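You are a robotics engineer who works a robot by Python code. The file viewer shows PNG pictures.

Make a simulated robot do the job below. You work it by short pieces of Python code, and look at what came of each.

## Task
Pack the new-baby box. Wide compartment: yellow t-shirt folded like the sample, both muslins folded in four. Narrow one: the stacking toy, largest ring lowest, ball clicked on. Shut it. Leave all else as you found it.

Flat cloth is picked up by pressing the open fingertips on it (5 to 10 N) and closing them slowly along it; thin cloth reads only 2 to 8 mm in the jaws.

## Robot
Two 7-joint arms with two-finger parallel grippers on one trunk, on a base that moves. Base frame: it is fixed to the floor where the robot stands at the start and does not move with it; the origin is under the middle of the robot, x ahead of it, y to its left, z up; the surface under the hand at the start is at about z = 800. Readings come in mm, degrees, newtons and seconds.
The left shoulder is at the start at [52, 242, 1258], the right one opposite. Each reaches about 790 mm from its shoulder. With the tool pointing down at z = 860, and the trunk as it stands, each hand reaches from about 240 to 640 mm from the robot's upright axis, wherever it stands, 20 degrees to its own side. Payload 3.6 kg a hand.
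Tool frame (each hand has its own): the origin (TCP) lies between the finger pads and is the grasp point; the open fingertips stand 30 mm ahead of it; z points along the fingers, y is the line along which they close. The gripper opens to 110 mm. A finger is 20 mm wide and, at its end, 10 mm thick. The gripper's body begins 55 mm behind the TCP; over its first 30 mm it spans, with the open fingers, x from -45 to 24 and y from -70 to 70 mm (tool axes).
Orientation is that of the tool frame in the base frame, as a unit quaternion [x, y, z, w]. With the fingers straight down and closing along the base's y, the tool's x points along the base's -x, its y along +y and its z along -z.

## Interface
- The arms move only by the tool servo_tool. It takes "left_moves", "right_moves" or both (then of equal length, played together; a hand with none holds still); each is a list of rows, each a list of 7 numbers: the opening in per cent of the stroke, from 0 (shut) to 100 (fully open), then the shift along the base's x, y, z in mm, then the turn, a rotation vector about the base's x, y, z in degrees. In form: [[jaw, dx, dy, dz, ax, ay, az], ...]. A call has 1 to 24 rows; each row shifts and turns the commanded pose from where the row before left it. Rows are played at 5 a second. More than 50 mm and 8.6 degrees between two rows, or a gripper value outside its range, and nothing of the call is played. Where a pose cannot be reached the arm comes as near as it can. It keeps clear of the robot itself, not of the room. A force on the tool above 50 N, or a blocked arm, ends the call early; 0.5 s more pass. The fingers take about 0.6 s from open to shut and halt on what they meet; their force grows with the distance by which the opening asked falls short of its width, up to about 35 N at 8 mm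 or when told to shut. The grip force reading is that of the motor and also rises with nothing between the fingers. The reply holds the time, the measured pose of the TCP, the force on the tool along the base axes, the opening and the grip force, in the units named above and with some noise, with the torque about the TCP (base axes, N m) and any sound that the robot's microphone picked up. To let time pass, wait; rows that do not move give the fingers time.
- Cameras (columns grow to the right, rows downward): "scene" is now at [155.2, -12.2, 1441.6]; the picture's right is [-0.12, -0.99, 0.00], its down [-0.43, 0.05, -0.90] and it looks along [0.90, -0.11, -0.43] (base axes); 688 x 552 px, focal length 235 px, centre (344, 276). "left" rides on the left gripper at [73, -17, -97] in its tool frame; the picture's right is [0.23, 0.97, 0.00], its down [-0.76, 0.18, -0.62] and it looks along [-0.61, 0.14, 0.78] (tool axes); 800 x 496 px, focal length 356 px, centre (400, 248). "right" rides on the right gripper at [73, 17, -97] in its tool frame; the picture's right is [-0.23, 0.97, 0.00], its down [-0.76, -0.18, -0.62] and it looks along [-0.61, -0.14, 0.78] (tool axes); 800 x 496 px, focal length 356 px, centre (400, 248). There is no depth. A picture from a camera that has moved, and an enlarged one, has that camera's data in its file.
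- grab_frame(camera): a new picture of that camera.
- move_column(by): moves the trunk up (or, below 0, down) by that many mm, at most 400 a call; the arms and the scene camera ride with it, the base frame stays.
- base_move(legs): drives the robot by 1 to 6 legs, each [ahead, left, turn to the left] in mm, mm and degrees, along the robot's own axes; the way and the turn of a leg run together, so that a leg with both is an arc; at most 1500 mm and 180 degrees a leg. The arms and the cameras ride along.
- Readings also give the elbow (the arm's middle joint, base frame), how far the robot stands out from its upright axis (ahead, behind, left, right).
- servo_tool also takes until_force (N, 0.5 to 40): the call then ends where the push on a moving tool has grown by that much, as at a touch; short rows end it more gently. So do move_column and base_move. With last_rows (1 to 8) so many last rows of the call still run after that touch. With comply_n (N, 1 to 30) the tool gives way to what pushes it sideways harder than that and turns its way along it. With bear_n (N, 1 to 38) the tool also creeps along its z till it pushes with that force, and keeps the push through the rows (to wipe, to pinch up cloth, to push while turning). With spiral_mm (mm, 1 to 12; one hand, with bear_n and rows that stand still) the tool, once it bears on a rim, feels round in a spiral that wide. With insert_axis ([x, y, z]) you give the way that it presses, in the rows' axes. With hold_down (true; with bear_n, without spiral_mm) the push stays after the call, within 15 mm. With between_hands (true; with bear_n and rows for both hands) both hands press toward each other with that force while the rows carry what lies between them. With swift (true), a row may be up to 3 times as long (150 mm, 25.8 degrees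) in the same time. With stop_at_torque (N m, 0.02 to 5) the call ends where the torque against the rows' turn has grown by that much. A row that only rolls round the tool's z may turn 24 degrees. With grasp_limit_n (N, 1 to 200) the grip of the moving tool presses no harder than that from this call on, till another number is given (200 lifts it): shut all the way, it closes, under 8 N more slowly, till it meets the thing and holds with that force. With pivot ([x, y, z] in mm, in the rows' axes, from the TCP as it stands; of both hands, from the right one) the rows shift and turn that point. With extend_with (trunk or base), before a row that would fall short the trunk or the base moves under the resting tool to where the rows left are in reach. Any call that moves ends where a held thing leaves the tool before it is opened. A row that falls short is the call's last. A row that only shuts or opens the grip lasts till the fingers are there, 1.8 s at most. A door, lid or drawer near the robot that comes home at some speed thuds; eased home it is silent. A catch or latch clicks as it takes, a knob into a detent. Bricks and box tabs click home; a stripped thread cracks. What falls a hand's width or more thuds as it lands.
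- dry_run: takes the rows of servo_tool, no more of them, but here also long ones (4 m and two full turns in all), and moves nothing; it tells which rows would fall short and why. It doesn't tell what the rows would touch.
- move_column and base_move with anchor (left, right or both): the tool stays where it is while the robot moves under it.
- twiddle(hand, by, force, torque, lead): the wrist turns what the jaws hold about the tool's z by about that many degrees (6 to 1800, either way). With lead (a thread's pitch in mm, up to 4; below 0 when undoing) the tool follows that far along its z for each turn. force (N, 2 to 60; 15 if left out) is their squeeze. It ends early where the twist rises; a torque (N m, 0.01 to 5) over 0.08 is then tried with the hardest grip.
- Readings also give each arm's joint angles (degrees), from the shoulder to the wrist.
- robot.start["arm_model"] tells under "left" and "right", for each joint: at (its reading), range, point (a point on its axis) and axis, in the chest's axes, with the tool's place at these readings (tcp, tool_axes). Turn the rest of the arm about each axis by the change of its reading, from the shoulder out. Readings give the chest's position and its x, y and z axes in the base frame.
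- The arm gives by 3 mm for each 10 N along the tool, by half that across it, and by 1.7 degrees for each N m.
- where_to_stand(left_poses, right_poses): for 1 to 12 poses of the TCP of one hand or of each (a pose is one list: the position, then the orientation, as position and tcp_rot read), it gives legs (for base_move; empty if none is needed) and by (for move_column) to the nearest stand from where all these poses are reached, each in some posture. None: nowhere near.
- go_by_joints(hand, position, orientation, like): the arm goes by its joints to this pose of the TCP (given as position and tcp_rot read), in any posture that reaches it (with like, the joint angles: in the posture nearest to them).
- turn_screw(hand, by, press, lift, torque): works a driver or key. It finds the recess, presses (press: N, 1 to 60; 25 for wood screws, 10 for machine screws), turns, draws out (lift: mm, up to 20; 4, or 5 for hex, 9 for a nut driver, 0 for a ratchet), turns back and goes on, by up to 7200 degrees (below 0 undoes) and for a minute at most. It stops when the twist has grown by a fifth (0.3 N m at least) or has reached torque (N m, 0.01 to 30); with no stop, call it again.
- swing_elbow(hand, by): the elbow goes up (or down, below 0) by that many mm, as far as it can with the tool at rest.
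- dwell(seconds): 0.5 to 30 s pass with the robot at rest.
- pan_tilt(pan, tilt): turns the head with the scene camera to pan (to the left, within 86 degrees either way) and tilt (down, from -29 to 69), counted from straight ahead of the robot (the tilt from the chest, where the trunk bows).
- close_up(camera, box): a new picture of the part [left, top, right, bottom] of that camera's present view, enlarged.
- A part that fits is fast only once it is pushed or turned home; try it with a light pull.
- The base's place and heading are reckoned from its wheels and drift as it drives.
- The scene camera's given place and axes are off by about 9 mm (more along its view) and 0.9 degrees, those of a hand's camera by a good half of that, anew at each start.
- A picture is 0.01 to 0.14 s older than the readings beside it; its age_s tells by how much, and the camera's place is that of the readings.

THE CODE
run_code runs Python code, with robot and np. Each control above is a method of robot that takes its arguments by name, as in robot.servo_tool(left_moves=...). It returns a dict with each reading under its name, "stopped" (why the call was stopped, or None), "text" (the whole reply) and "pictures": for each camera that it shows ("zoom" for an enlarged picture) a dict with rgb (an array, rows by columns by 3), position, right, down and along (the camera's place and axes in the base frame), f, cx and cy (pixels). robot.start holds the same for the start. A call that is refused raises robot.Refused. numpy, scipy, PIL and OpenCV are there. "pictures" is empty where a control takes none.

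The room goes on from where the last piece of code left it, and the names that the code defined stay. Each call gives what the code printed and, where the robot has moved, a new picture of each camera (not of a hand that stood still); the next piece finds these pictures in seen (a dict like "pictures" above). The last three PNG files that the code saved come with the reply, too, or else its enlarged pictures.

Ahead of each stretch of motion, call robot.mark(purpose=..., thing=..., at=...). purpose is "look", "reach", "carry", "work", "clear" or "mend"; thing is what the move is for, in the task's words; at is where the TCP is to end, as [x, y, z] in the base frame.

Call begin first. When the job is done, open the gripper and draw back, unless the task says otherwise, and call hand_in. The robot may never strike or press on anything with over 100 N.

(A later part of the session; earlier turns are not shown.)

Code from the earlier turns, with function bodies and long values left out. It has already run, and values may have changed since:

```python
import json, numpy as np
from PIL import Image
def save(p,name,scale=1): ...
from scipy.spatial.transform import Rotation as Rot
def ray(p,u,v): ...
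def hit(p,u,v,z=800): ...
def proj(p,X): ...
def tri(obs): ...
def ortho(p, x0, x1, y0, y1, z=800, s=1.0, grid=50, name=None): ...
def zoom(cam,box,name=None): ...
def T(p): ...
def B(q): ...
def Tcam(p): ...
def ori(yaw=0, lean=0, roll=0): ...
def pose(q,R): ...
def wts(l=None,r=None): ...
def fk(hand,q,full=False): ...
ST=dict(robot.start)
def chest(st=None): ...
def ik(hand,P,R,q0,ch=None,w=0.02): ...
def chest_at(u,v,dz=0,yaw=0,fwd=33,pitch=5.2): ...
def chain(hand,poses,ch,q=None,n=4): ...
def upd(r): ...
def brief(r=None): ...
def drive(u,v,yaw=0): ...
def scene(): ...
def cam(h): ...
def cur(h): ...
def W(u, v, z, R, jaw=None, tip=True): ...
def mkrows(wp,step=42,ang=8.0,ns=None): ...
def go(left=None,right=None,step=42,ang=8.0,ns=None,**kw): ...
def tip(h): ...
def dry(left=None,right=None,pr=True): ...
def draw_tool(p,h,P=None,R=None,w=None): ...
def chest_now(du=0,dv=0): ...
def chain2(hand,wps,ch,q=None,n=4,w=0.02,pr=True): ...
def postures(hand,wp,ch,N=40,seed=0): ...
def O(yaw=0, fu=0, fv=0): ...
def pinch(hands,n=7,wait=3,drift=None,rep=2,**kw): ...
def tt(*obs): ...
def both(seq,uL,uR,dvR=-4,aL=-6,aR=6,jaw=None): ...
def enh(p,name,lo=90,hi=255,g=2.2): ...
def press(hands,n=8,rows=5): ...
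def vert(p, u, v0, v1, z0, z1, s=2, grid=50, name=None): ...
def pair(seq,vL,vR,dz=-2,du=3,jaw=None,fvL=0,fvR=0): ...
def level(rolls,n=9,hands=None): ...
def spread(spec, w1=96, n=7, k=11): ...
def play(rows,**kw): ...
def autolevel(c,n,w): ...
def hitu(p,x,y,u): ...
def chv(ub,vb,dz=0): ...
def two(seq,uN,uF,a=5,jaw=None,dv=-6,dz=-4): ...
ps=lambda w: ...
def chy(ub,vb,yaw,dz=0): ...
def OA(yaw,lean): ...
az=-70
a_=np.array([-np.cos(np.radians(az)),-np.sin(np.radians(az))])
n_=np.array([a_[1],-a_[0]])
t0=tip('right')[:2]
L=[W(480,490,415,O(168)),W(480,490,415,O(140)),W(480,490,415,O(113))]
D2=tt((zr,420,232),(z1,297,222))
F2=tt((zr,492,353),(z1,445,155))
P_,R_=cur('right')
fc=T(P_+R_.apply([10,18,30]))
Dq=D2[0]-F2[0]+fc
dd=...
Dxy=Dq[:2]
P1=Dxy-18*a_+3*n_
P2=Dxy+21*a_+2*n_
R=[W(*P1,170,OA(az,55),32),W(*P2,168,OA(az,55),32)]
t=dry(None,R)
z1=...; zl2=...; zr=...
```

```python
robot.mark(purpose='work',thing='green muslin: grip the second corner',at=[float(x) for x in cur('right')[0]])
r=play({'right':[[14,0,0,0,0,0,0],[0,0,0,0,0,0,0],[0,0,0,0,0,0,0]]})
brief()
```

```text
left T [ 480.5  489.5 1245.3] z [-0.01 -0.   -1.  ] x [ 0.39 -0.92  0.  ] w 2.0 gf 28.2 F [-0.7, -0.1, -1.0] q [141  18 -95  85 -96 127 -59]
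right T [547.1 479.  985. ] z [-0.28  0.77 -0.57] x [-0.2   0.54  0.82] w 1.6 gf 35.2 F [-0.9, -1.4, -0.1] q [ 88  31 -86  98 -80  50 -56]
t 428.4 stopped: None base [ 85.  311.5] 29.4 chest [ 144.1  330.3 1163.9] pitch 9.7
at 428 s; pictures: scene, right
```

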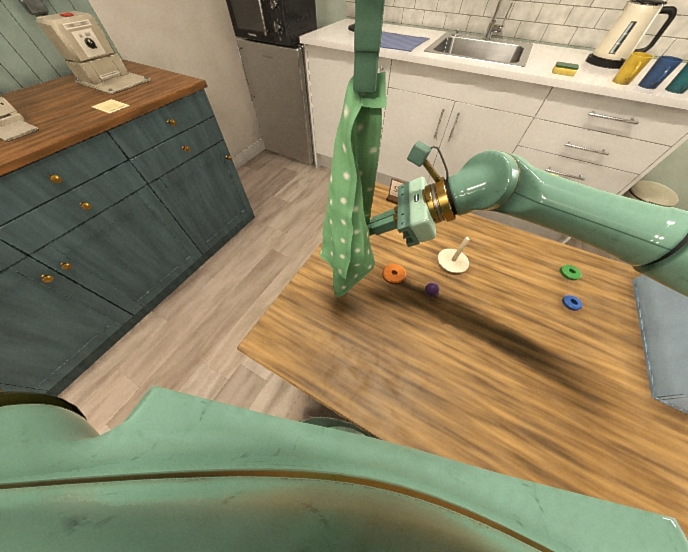

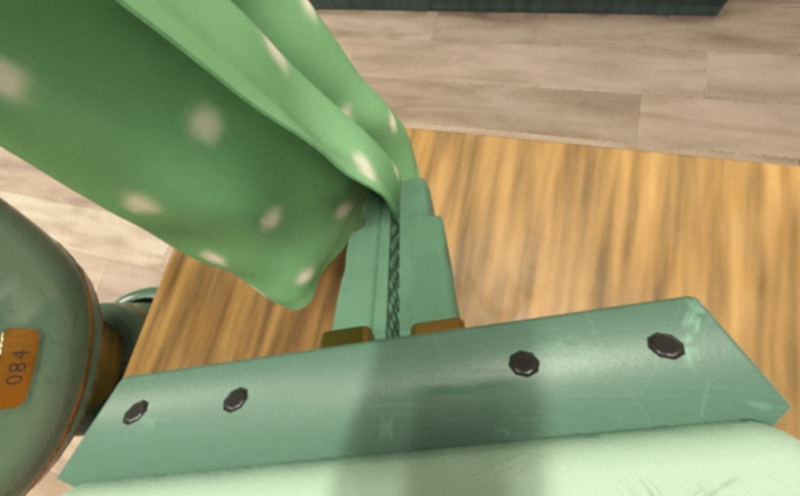

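```python
R=[W(542,442,185,OA(-70,55)),W(525,352,215,OA(-78,42)),W(495,282,270,OA(-85,22)),W(478,255,335,O(-90,0,0))]
L=[W(480,490,408,O(110)),W(480,490,393,O(105,0,-10)),W(478,489,365,O(97,0,-20)),W(475,488,338,O(90,0,-30))]
t=dry(L,R)
if 'every row' in t:
    robot.mark(purpose='work',thing='green muslin: hang it open by one edge',at=[float(x) for x in R[-1][0]])
    r=go(L,R,step=24,until_force=None) if False else go(L,R,step=24)
    brief()
    z1=zoom('scene',[300,80,600,320],'z.png')
```

```text
every row is in reach
left T [ 474.3  503.8 1164.5] z [ 0.   -0.5  -0.87] x [-0.   -0.87  0.5 ] w 2.0 gf 28.5 F [-0.9, -1.1, -0.7] q [116  38 -79 104 -85  99 -66]
right T [ 476.8  255.7 1164. ] z [-0. -0. -1.] x [ 0.  1. -0.] w 1.6 gf 34.7 F [0.2, 0.3, -0.6] q [138  44 -94 121 -94 118 -36]
t 432.4 stopped: None base [ 85.  311.5] 29.4 chest [ 144.2  330.6 1163.4] pitch 9.8
at 433 s; pictures: scene, right, left, z.png
```

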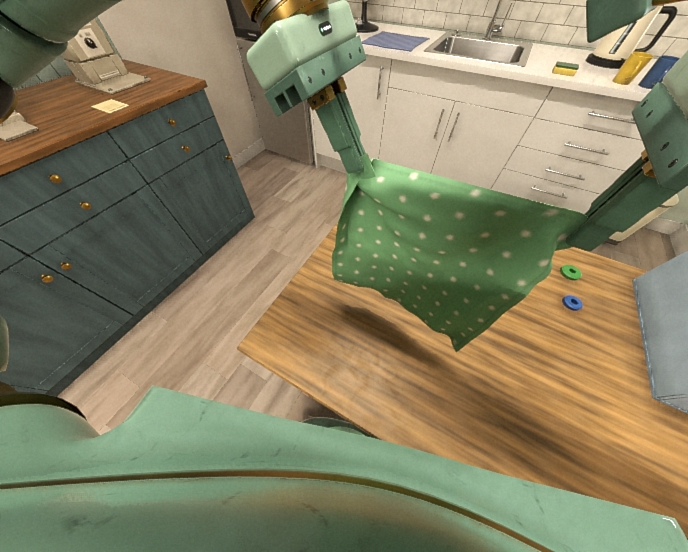

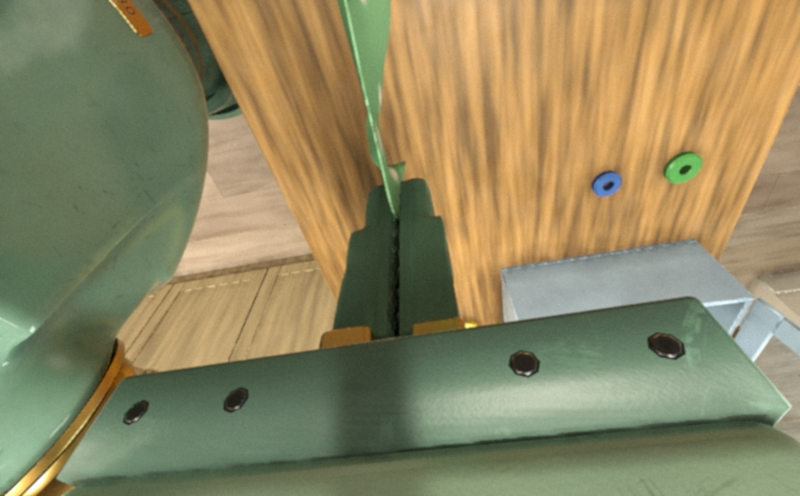

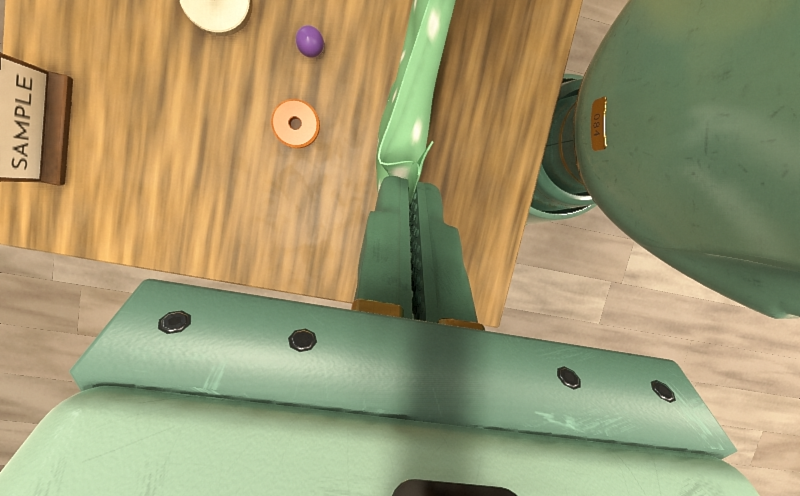

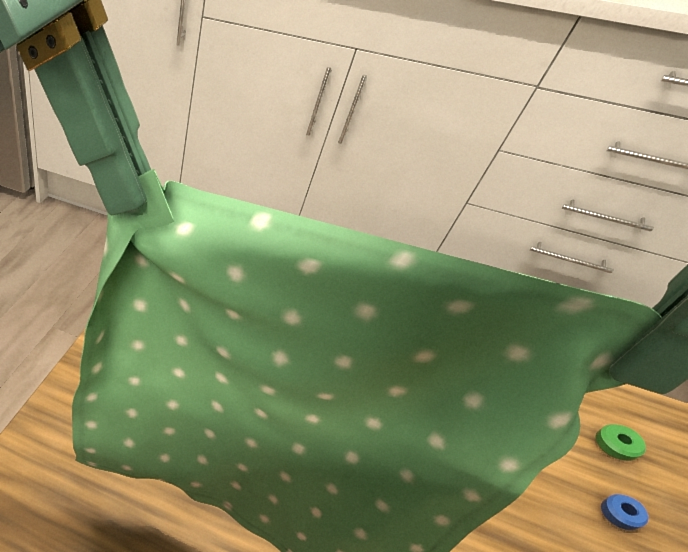

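```python
p=scene()
for xy in[(335,279),(380,294),(420,318),(457,351),(373,159),(470,187),(580,214)]: print(xy,hitu(p,*xy,475))
print(tip('left'),tip('right'))
zb=zoom('scene',[320,250,480,378],'z.png')
```

```text
(335, 279) [475.  526.4  67.3]
(380, 294) [475.  423.   88.8]
(420, 318) [475.  335.3  68.3]
(457, 351) [475.  239.2   6.8]
(373, 159) [475.  467.8 351.4]
(470, 187) [475.  363.4 351.6]
(580, 214) [475.  272.4 355.7]
[474.4 488.8 338.5] [476.7 255.6 334. ]
at 433 s; pictures: z.png
```

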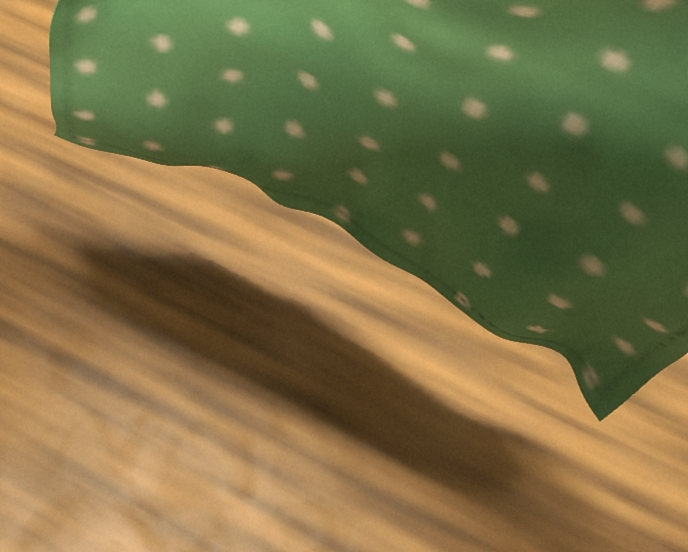

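```python
robot.mark(purpose='carry',thing='green muslin to the clear table',at=[float(x) for x in B([640,200,1125])])
r=drive(40,190,0);print(r['stopped'],tip('left'),tip('right'))
L=[W(540,230,322,O(82,5,-26)),W(640,200,296,O(90,12,-22))]
R=[W(510,0,318,O(-97,5,0)),W(644,-34,292,O(-90,12,0))]
t=dry(L,R)
if 'every row' in t:
    r=go(L,R,step=22)
    upd(robot.dwell(seconds=1.0))
    brief();print(tip('left'),tip('right'))
    z1=zoom('scene',[340,120,560,296],'z.png')
```

```text
None [461.7 249.1 338.6] [399.8  24.7 334.9]
every row is in reach
left T [ 635.9  211.6 1122.1] z [ 0.2  -0.38 -0.91] x [-0.08 -0.93  0.37] w 2.0 gf 28.5 F [-0.9, -0.3, -0.5] q [ 115   18  -88   72 -101   89  -63]
right T [ 638.3  -33.6 1121.2] z [ 0.21 -0.   -0.98] x [ 0.01  1.   -0.  ] w 1.6 gf 34.8 F [-0.5, 0.3, -0.2] q [ 127   35 -106   80 -109  103  -79]
t 440.1 stopped: None base [ 37.6 191.4] 13.5 chest [ 101.8  190.8 1163.6] pitch 9.8
[641.8 200.3 294.9] [644.5 -33.7 291.9]
at 440 s; pictures: scene, right, left, z.png
```

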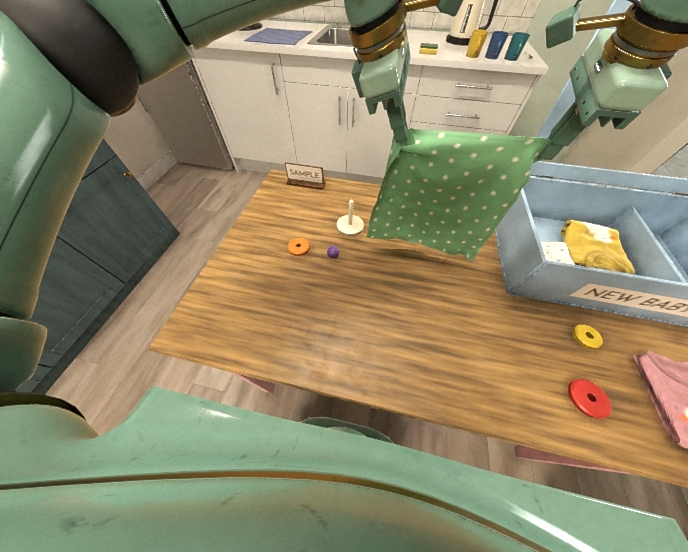

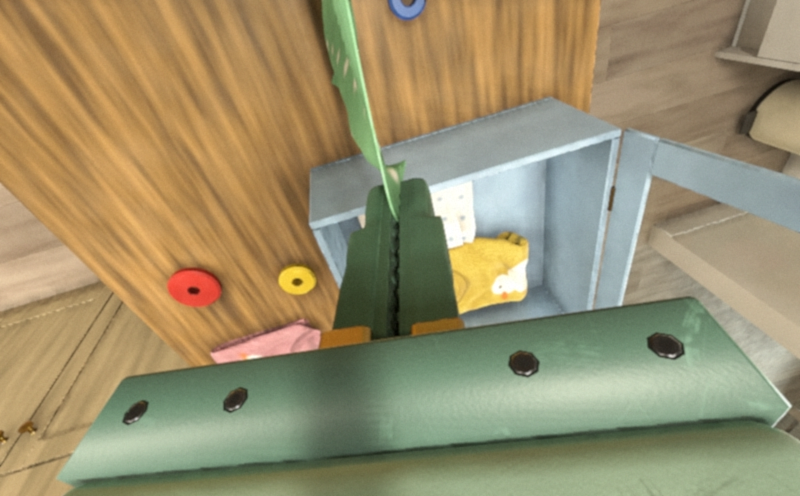

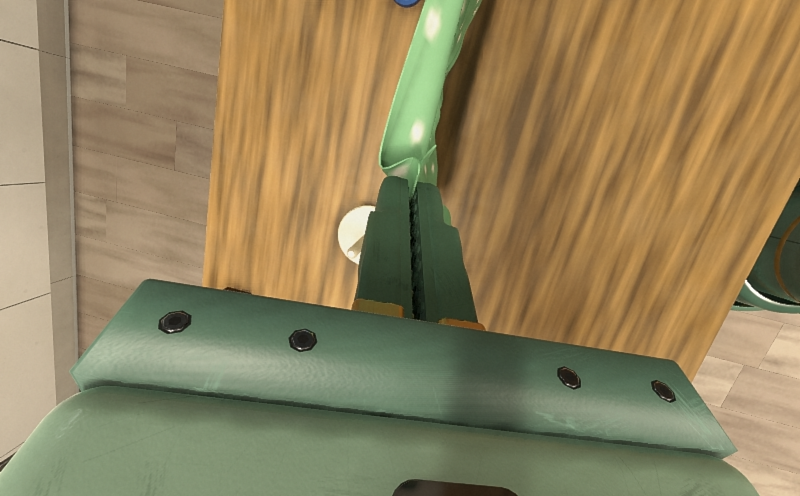

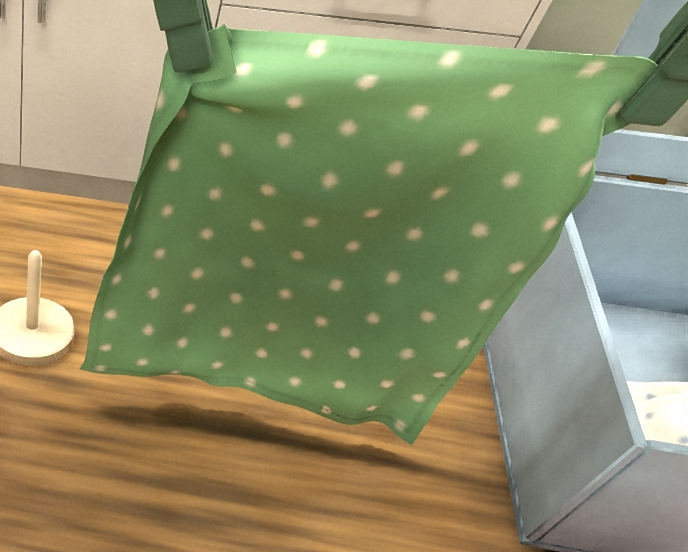

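```python
pr=cam('right')
print(tt((z1,413,444),(pr,333,82)))
for xy in[(81,368),(190,374),(250,391),(330,418),(413,444)]: print(xy,hitu(z1,*xy,645),hitu(z1,*xy,625))
```

```text
(array([630.1, -35.2,  18.7]), [array([3.4, 1. ]), array([-0. , -2.8])])
(81, 368) [645.  244.   29.6] [625.  242.4  50.8]
(190, 374) [645.  153.8  43. ] [625.  156.3  63.6]
(250, 391) [645.  102.7  34.4] [625.  107.4  55.3]
(330, 418) [645.   32.4  17.7] [625.   40.3  39.4]
(413, 444) [645.  -40.8   2.5] [625.  -29.5  24.8]
at 441 s; pictures: none, as the robot has not moved
```

```python
def gp(seq,vL=200,vR=-34,dz=0,du=4,fvL=-22):
    return [W(u,vL,z,O(90,f,fvL)) for u,z,f in seq],[W(u+du,vR,z+dz,O(-90,f,0)) for u,z,f in seq]
L,R=gp([(632,277,12),(555,258,12),(525,240,12)],dz=0)
t=dry(L,R)
if 'every row' in t:
    robot.mark(purpose='work',thing='green muslin: fold in half',at=[float(x) for x in L[-1][0]])
    r=go(L,R,step=[12,16,16])
    z1=zoom('scene',[340,150,580,342],'z.png')
```

```text
every row is in reach
at 444 s; pictures: scene, right, left, z.png
```

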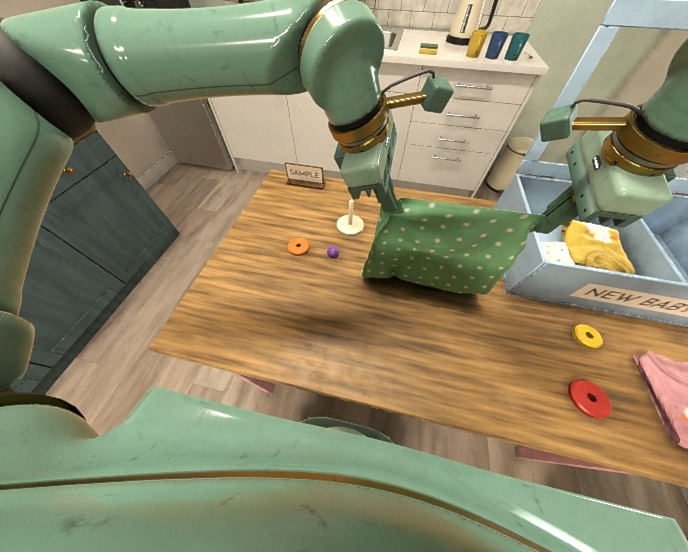

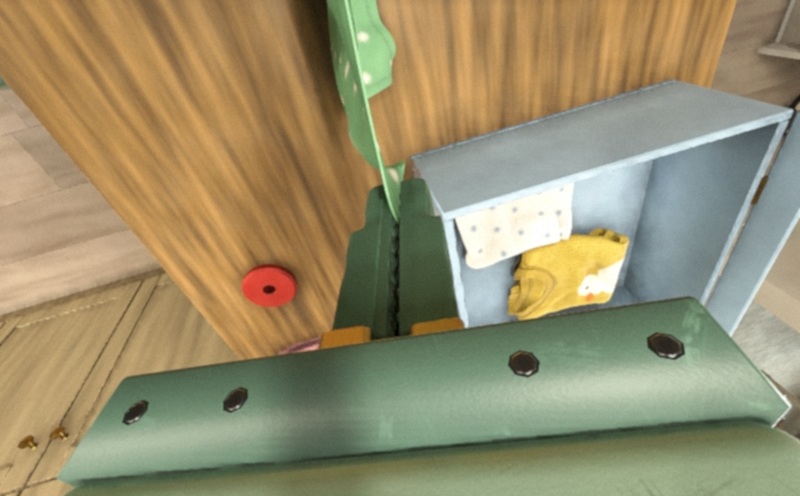

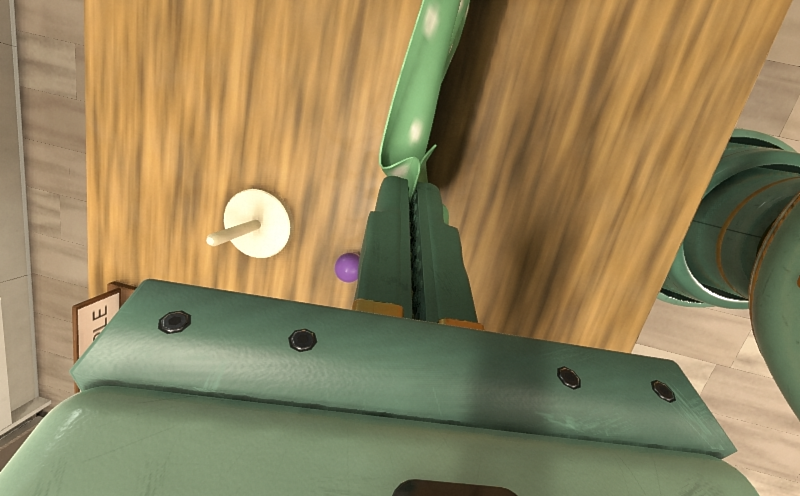

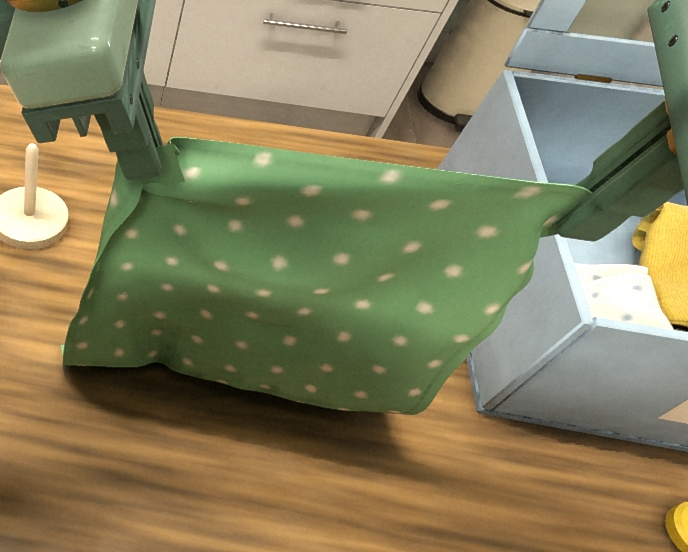

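```python
L,R=gp([(470,188,10),(425,140,4),(410,118,0)],dz=-2)
t=dry(L,R)
if 'every row' in t:
    r=go(L,R,step=22)
    print(tip('left'),tip('right'))
    pl=cam('left');pr=cam('right');p=scene()
    a=ortho(Tcam(pl),380,620,130,290,z=802,s=2.5,grid=20);b=ortho(Tcam(pr),380,620,-100,60,z=798,s=2.5,grid=20);c_=ortho(Tcam(p),380,620,-100,290,z=802,s=2.5,grid=20)
    Image.fromarray(np.hstack([a,b,c_])).save('h.png')
```

```text
every row is in reach
[409.7 200.1 118.6] [414.5 -34.5 115.9]
at 446 s; pictures: scene, right, left, h.png
```

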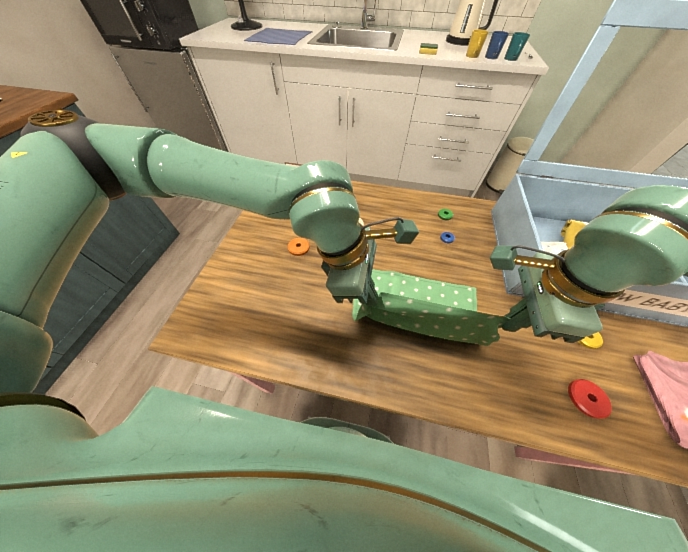

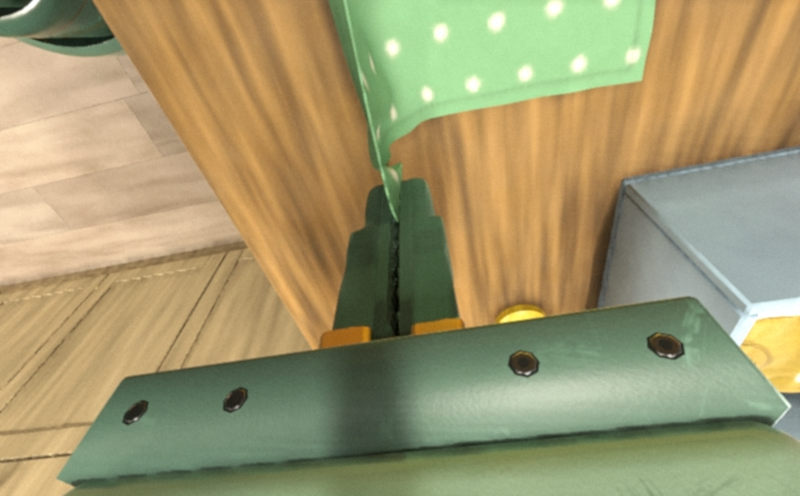

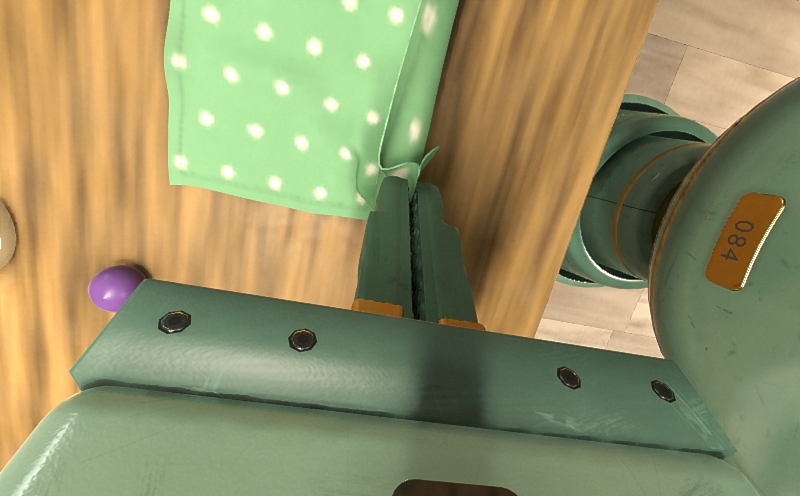

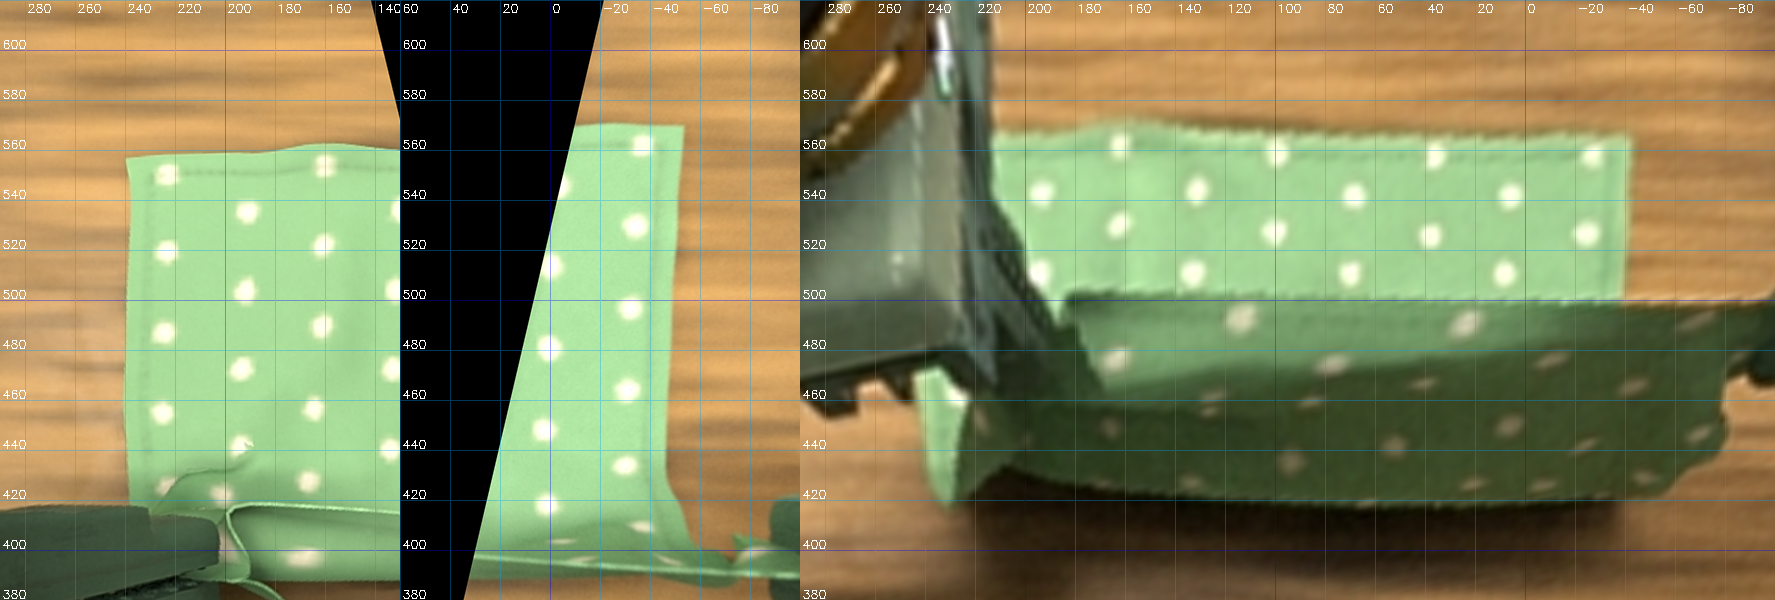

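```python
L=[W(438,200,102,O(90,-7,-20)),W(480,200,64,O(90,-17,-16)),W(512,200,30,O(90,-24,-12)),W(531,200,13,O(90,-25,-10))]
R=[W(445,-34,99,O(-90,-7)),W(489,-34,60,O(-90,-17)),W(522,-34,26,O(-90,-24)),W(542,-34,8,O(-90,-25))]
t=dry(L,R)
if 'every row' in t:
    r=go(L,R,step=[16,18,16,10])
    print(tip('left'),tip('right'))
    pl=cam('left');pr=cam('right');p=scene()
    ortho(Tcam(p),380,620,-100,290,z=802,s=2.5,grid=20,name='o.png')
    zoom('scene',[340,240,510,376],'z.png')
```

```text
every row is in reach
[531.3 199.7  14.2] [541.1 -33.5   8.9]
at 450 s; pictures: scene, right, left, o.png, z.png
```

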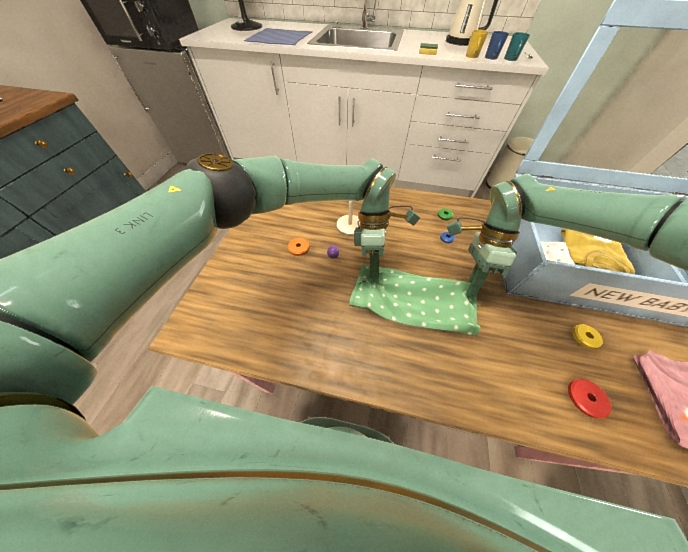

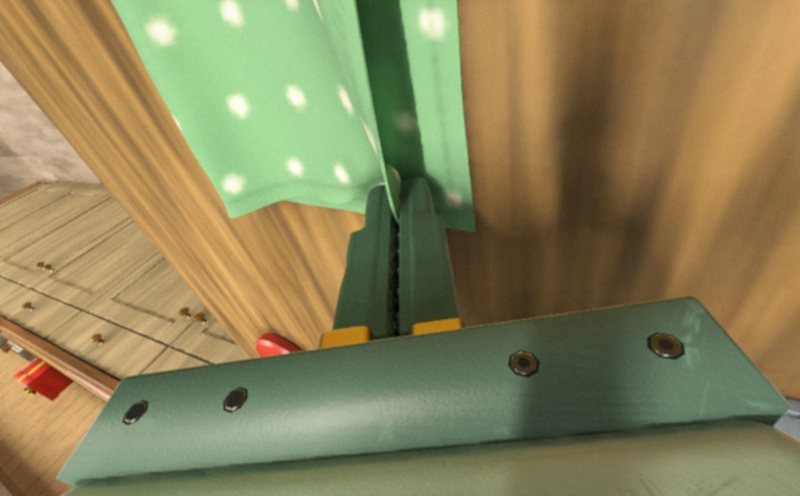

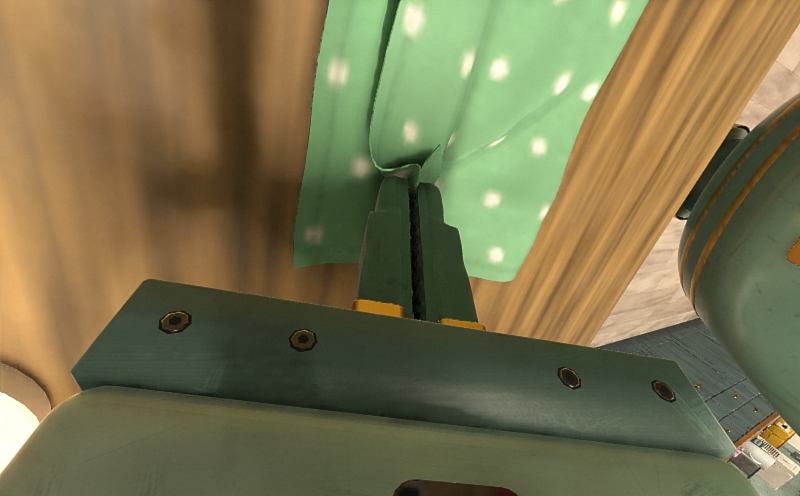

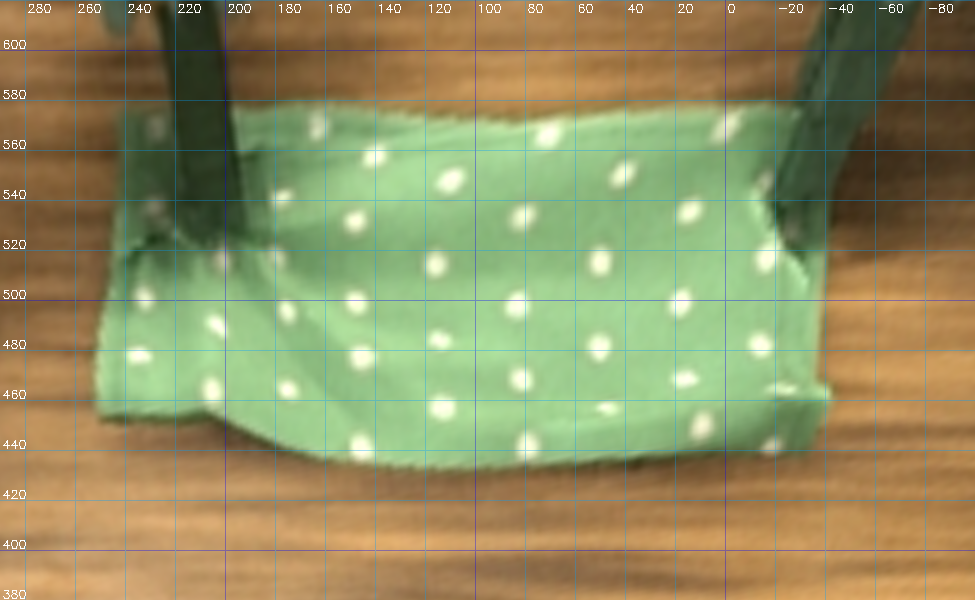

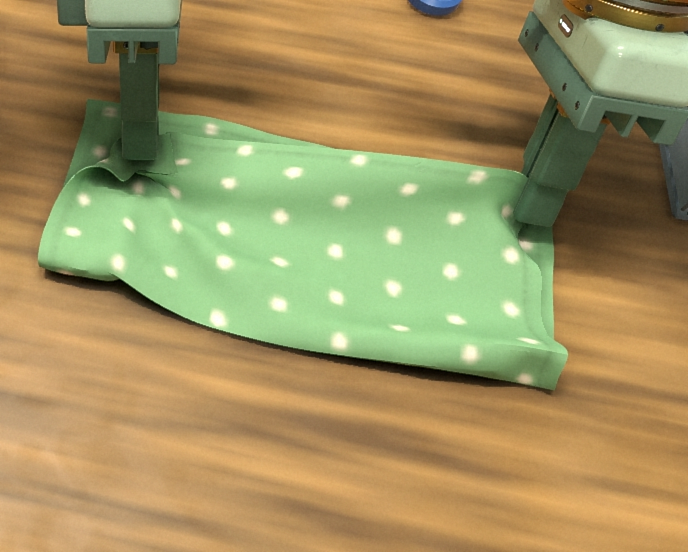

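```python
L=[W(533,201,18,O(90,-25,-10),16),W(543,206,38,O(90,-22,-8),26),W(470,225,85,O(50,-2,0),36)]
R=[W(544,-34,13,O(-90,-25),16),W(555,-35,36,O(-90,-22),26),W(548,-30,85,O(-130,-8),36)]
t=dry(L,R)
if 'every row' in t:
    robot.mark(purpose='reach',thing='green muslin: middle of the half-folded strip',at=[float(x) for x in B([450,100,834])])
    r=go(L,R,step=[4,10,28],ns=[2,2,0])
    p=scene()
    ortho(Tcam(p),380,620,-100,290,z=802,s=2.5,grid=20,name='o.png')
    zoom('scene',[340,240,510,376],'z.png')
```

```text
every row is in reach
at 452 s; pictures: scene, right, left, o.png, z.png
```

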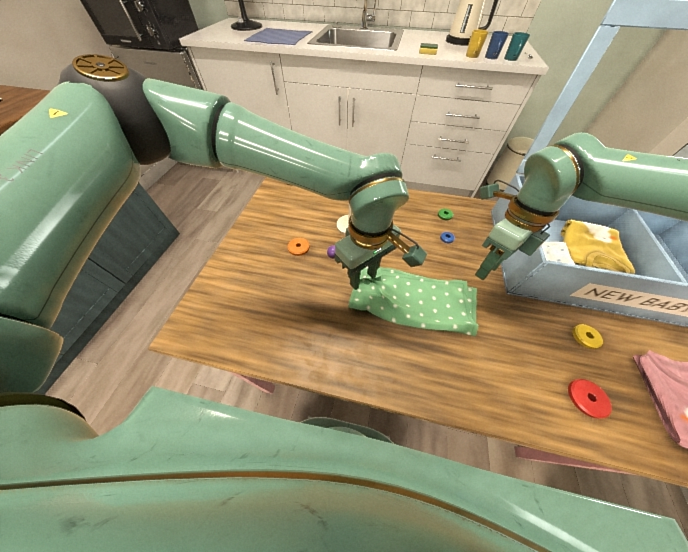

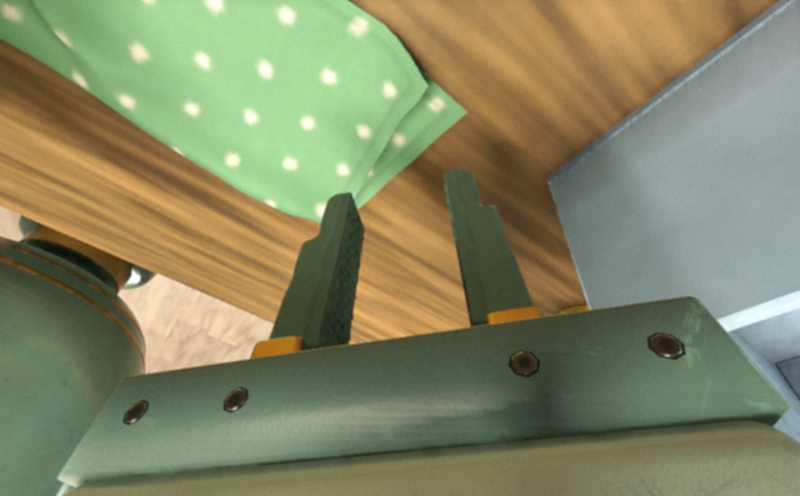

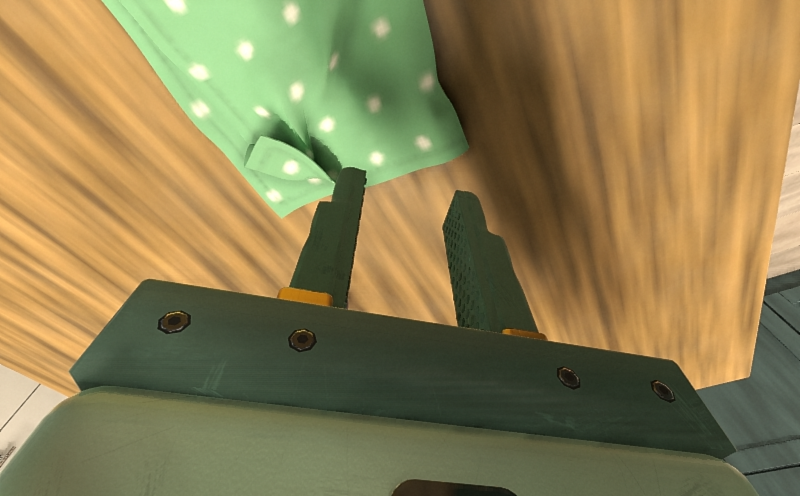

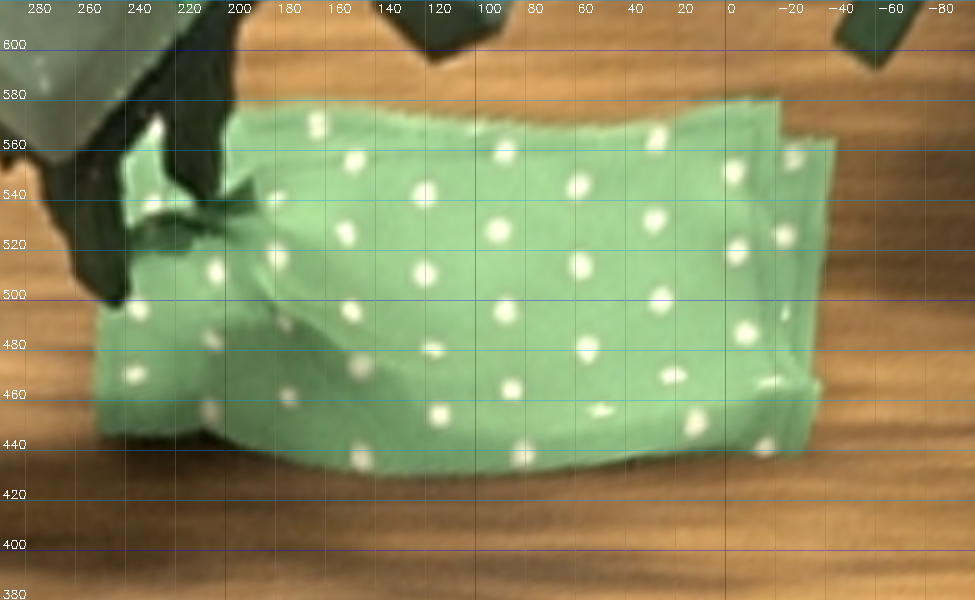

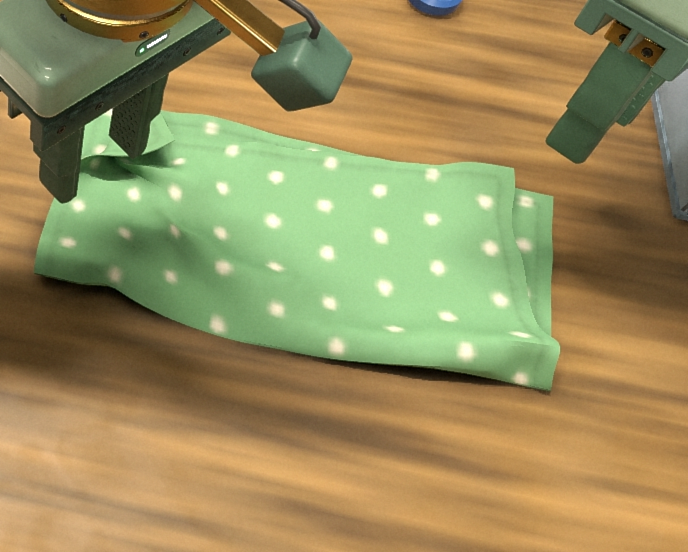

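```python
R=[W(562,-10,22,O(-140,0),0),W(563,-8,2,O(-140,0),0)]
robot.mark(purpose='work',thing='green muslin: square the top corner',at=[float(x) for x in W(538,-29,0,O(-140,0))[0]])
r=go(None,R,step=[22,10])
dd=B([-25,-21,0])/6
r=play({'right':[[0,0,0,0,0,0,0]]*3+[[0]+[float(x) for x in dd]+[0,0,0]]*6},bear_n=3)
print(tip('right'),ST['right_wrist_force'])
r=go(None,[W(545,-25,45,O(-150,-2),36)],step=20)
p=scene()
ortho(Tcam(p),380,620,-100,290,z=802,s=2.5,grid=20,name='o.png')
zoom('scene',[340,240,510,376],'z.png')
```

```text
[537.8 -28.5  -1.4] [0.6, 0.6, 3.4]
at 457 s; pictures: scene, right, o.png, z.png
```

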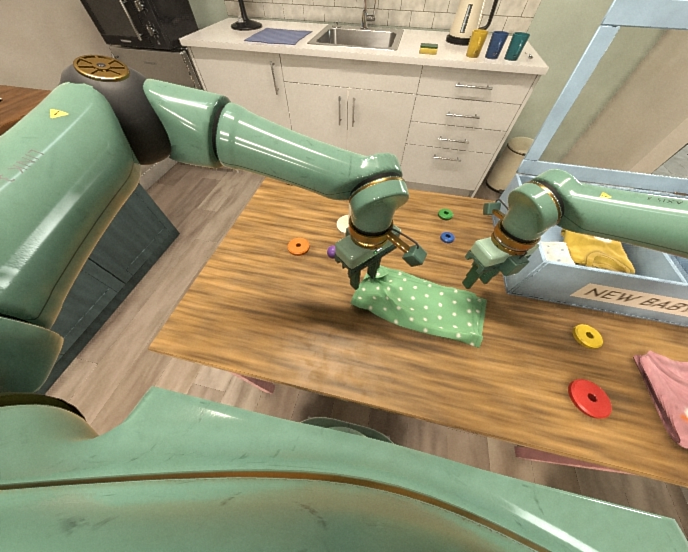

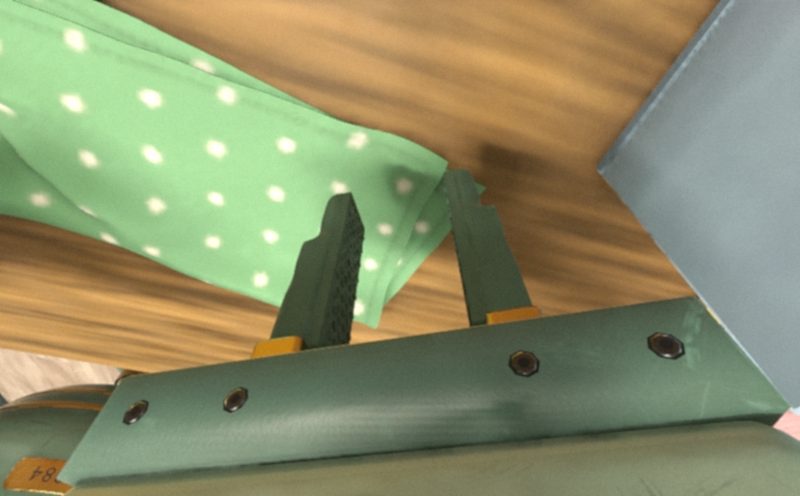

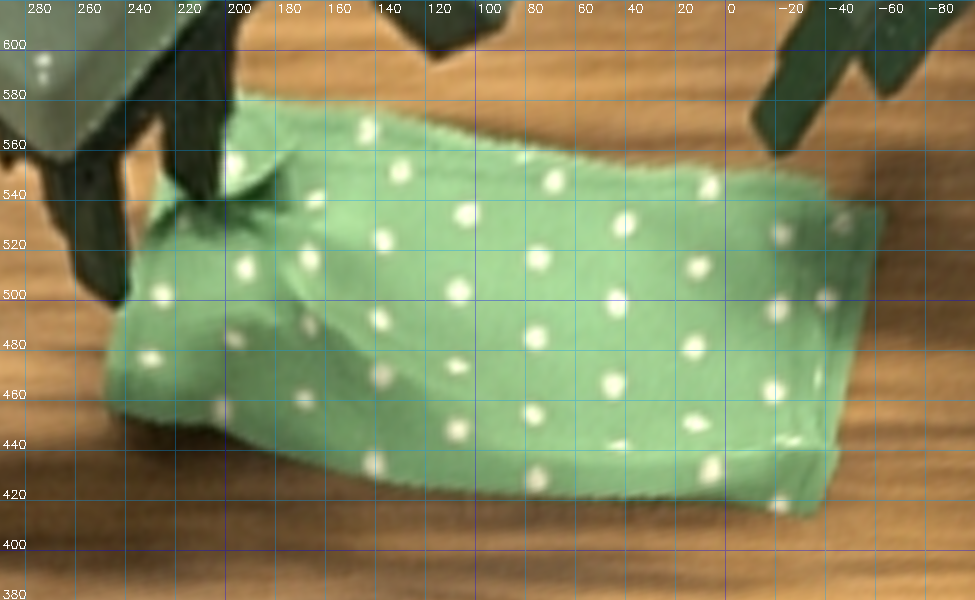

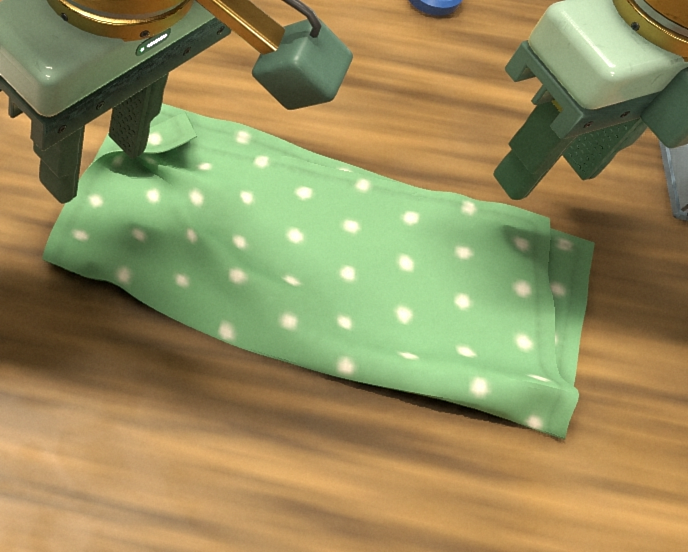

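```python
def OY(yaw,lean,rot): return Rot.from_euler('z',rot,degrees=True)*O(yaw,lean,0)
rot=-8.5
L=[W(440,180,62,OY(0,6,rot),36),W(444,104,26,OY(0,6,rot),36)]
R=[W(560,15,55,OY(180,-7,rot),36),W(558,78,22,OY(180,-7,rot),36)]
t=dry(L,R)
if 'every row' in t:
    robot.mark(purpose='reach',thing='green muslin: middle of the half-folded strip',at=[float(x) for x in L[-1][0]])
    r=go(L,R,step=30)
    brief()
    pl=cam('left');pr=cam('right')
    a=ortho(Tcam(pl),390,610,-80,260,z=803,s=2.4,grid=20);b=ortho(Tcam(pr),390,610,-90,250,z=799,s=2.4,grid=20)
    Image.fromarray(np.hstack([a,b])).save('h.png')
```

```text
every row is in reach
left T [441.  103.7 856.6] z [ 0.1  -0.01 -0.99] x [-0.98  0.15 -0.1 ] w 36.3 gf 0.0 F [-0.2, 0.2, -0.7] q [ 103   -7 -114   92 -116   77 -110]
right T [561.2  78.1 852.3] z [-0.12  0.02 -0.99] x [ 0.98 -0.14 -0.12] w 35.9 gf 0.1 F [0.1, -0.8, 0.1] q [  93   24 -102   82 -115   93   38]
t 460.2 stopped: None base [ 37.6 191.4] 13.5 chest [ 102.   190.7 1162.8] pitch 9.8
at 460 s; pictures: scene, right, left, h.png
```

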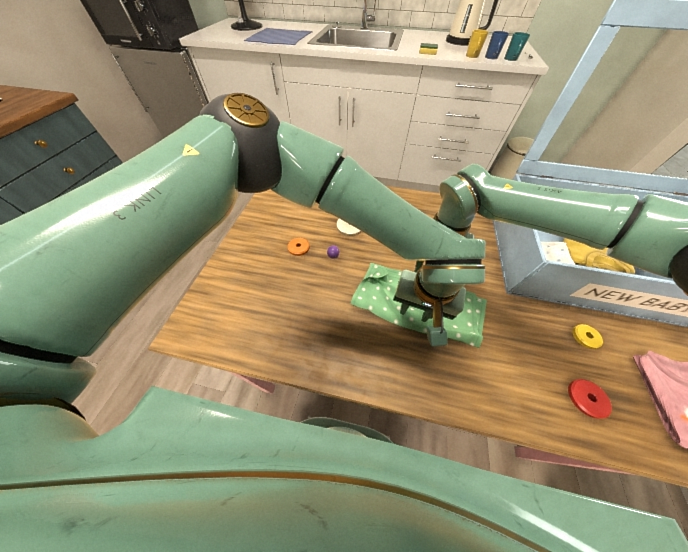

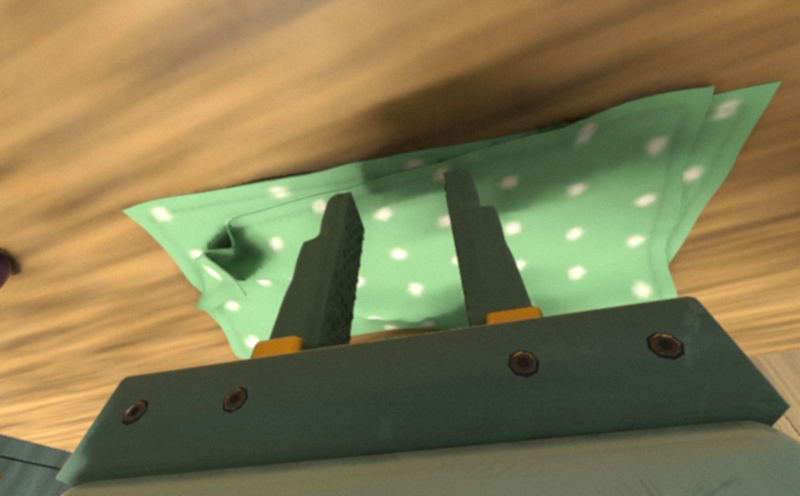

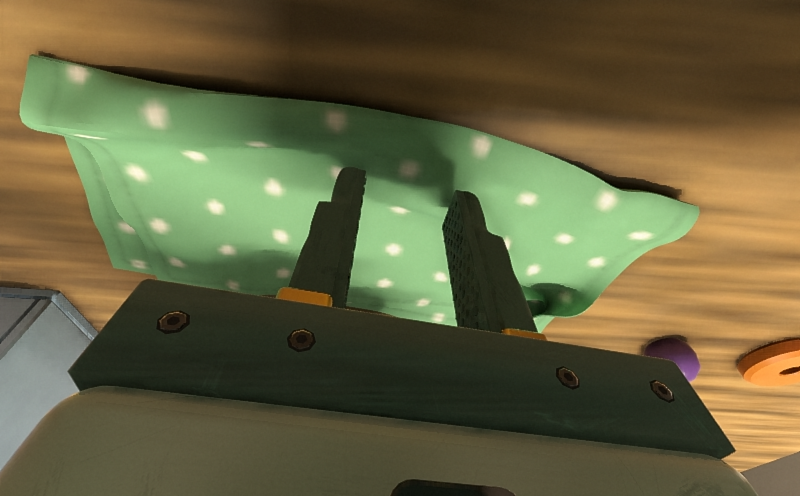

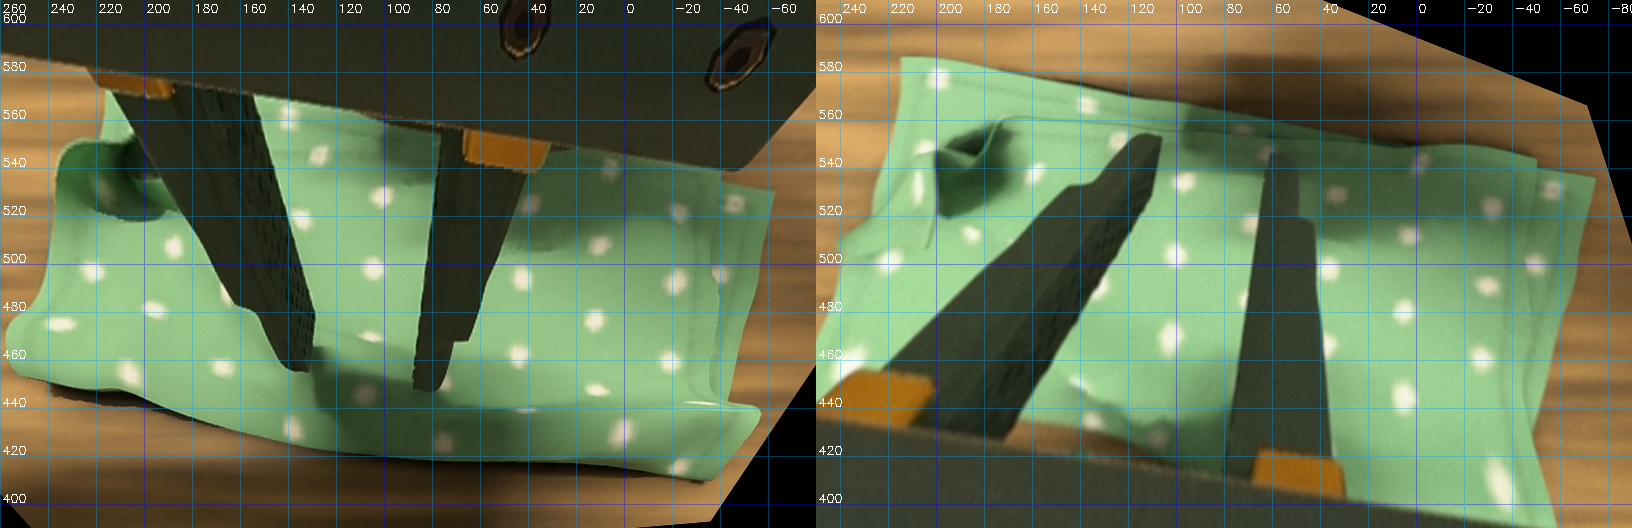

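```python
L=[W(433,106,6,OY(0,6,rot),36)];R=[W(552,81,2.5,OY(180,-7,-9.5),36)]
r=go(L,R,step=10)
c=press(['left','right'],9,rows=6)
zoom('right',[290,110,520,253],'zr.png')
```

```text
left F tool [ -1.4   1.5 -10.1] centre of pressure x,y (mm) 16.1 -3.3 tip [433.1 105.9   3.2]
right F tool [ 0.3  0.  -7.3] centre of pressure x,y (mm) 0.6 14.0 tip [551.6  80.5  -1.2]
at 463 s; pictures: scene, right, left, zr.png
```

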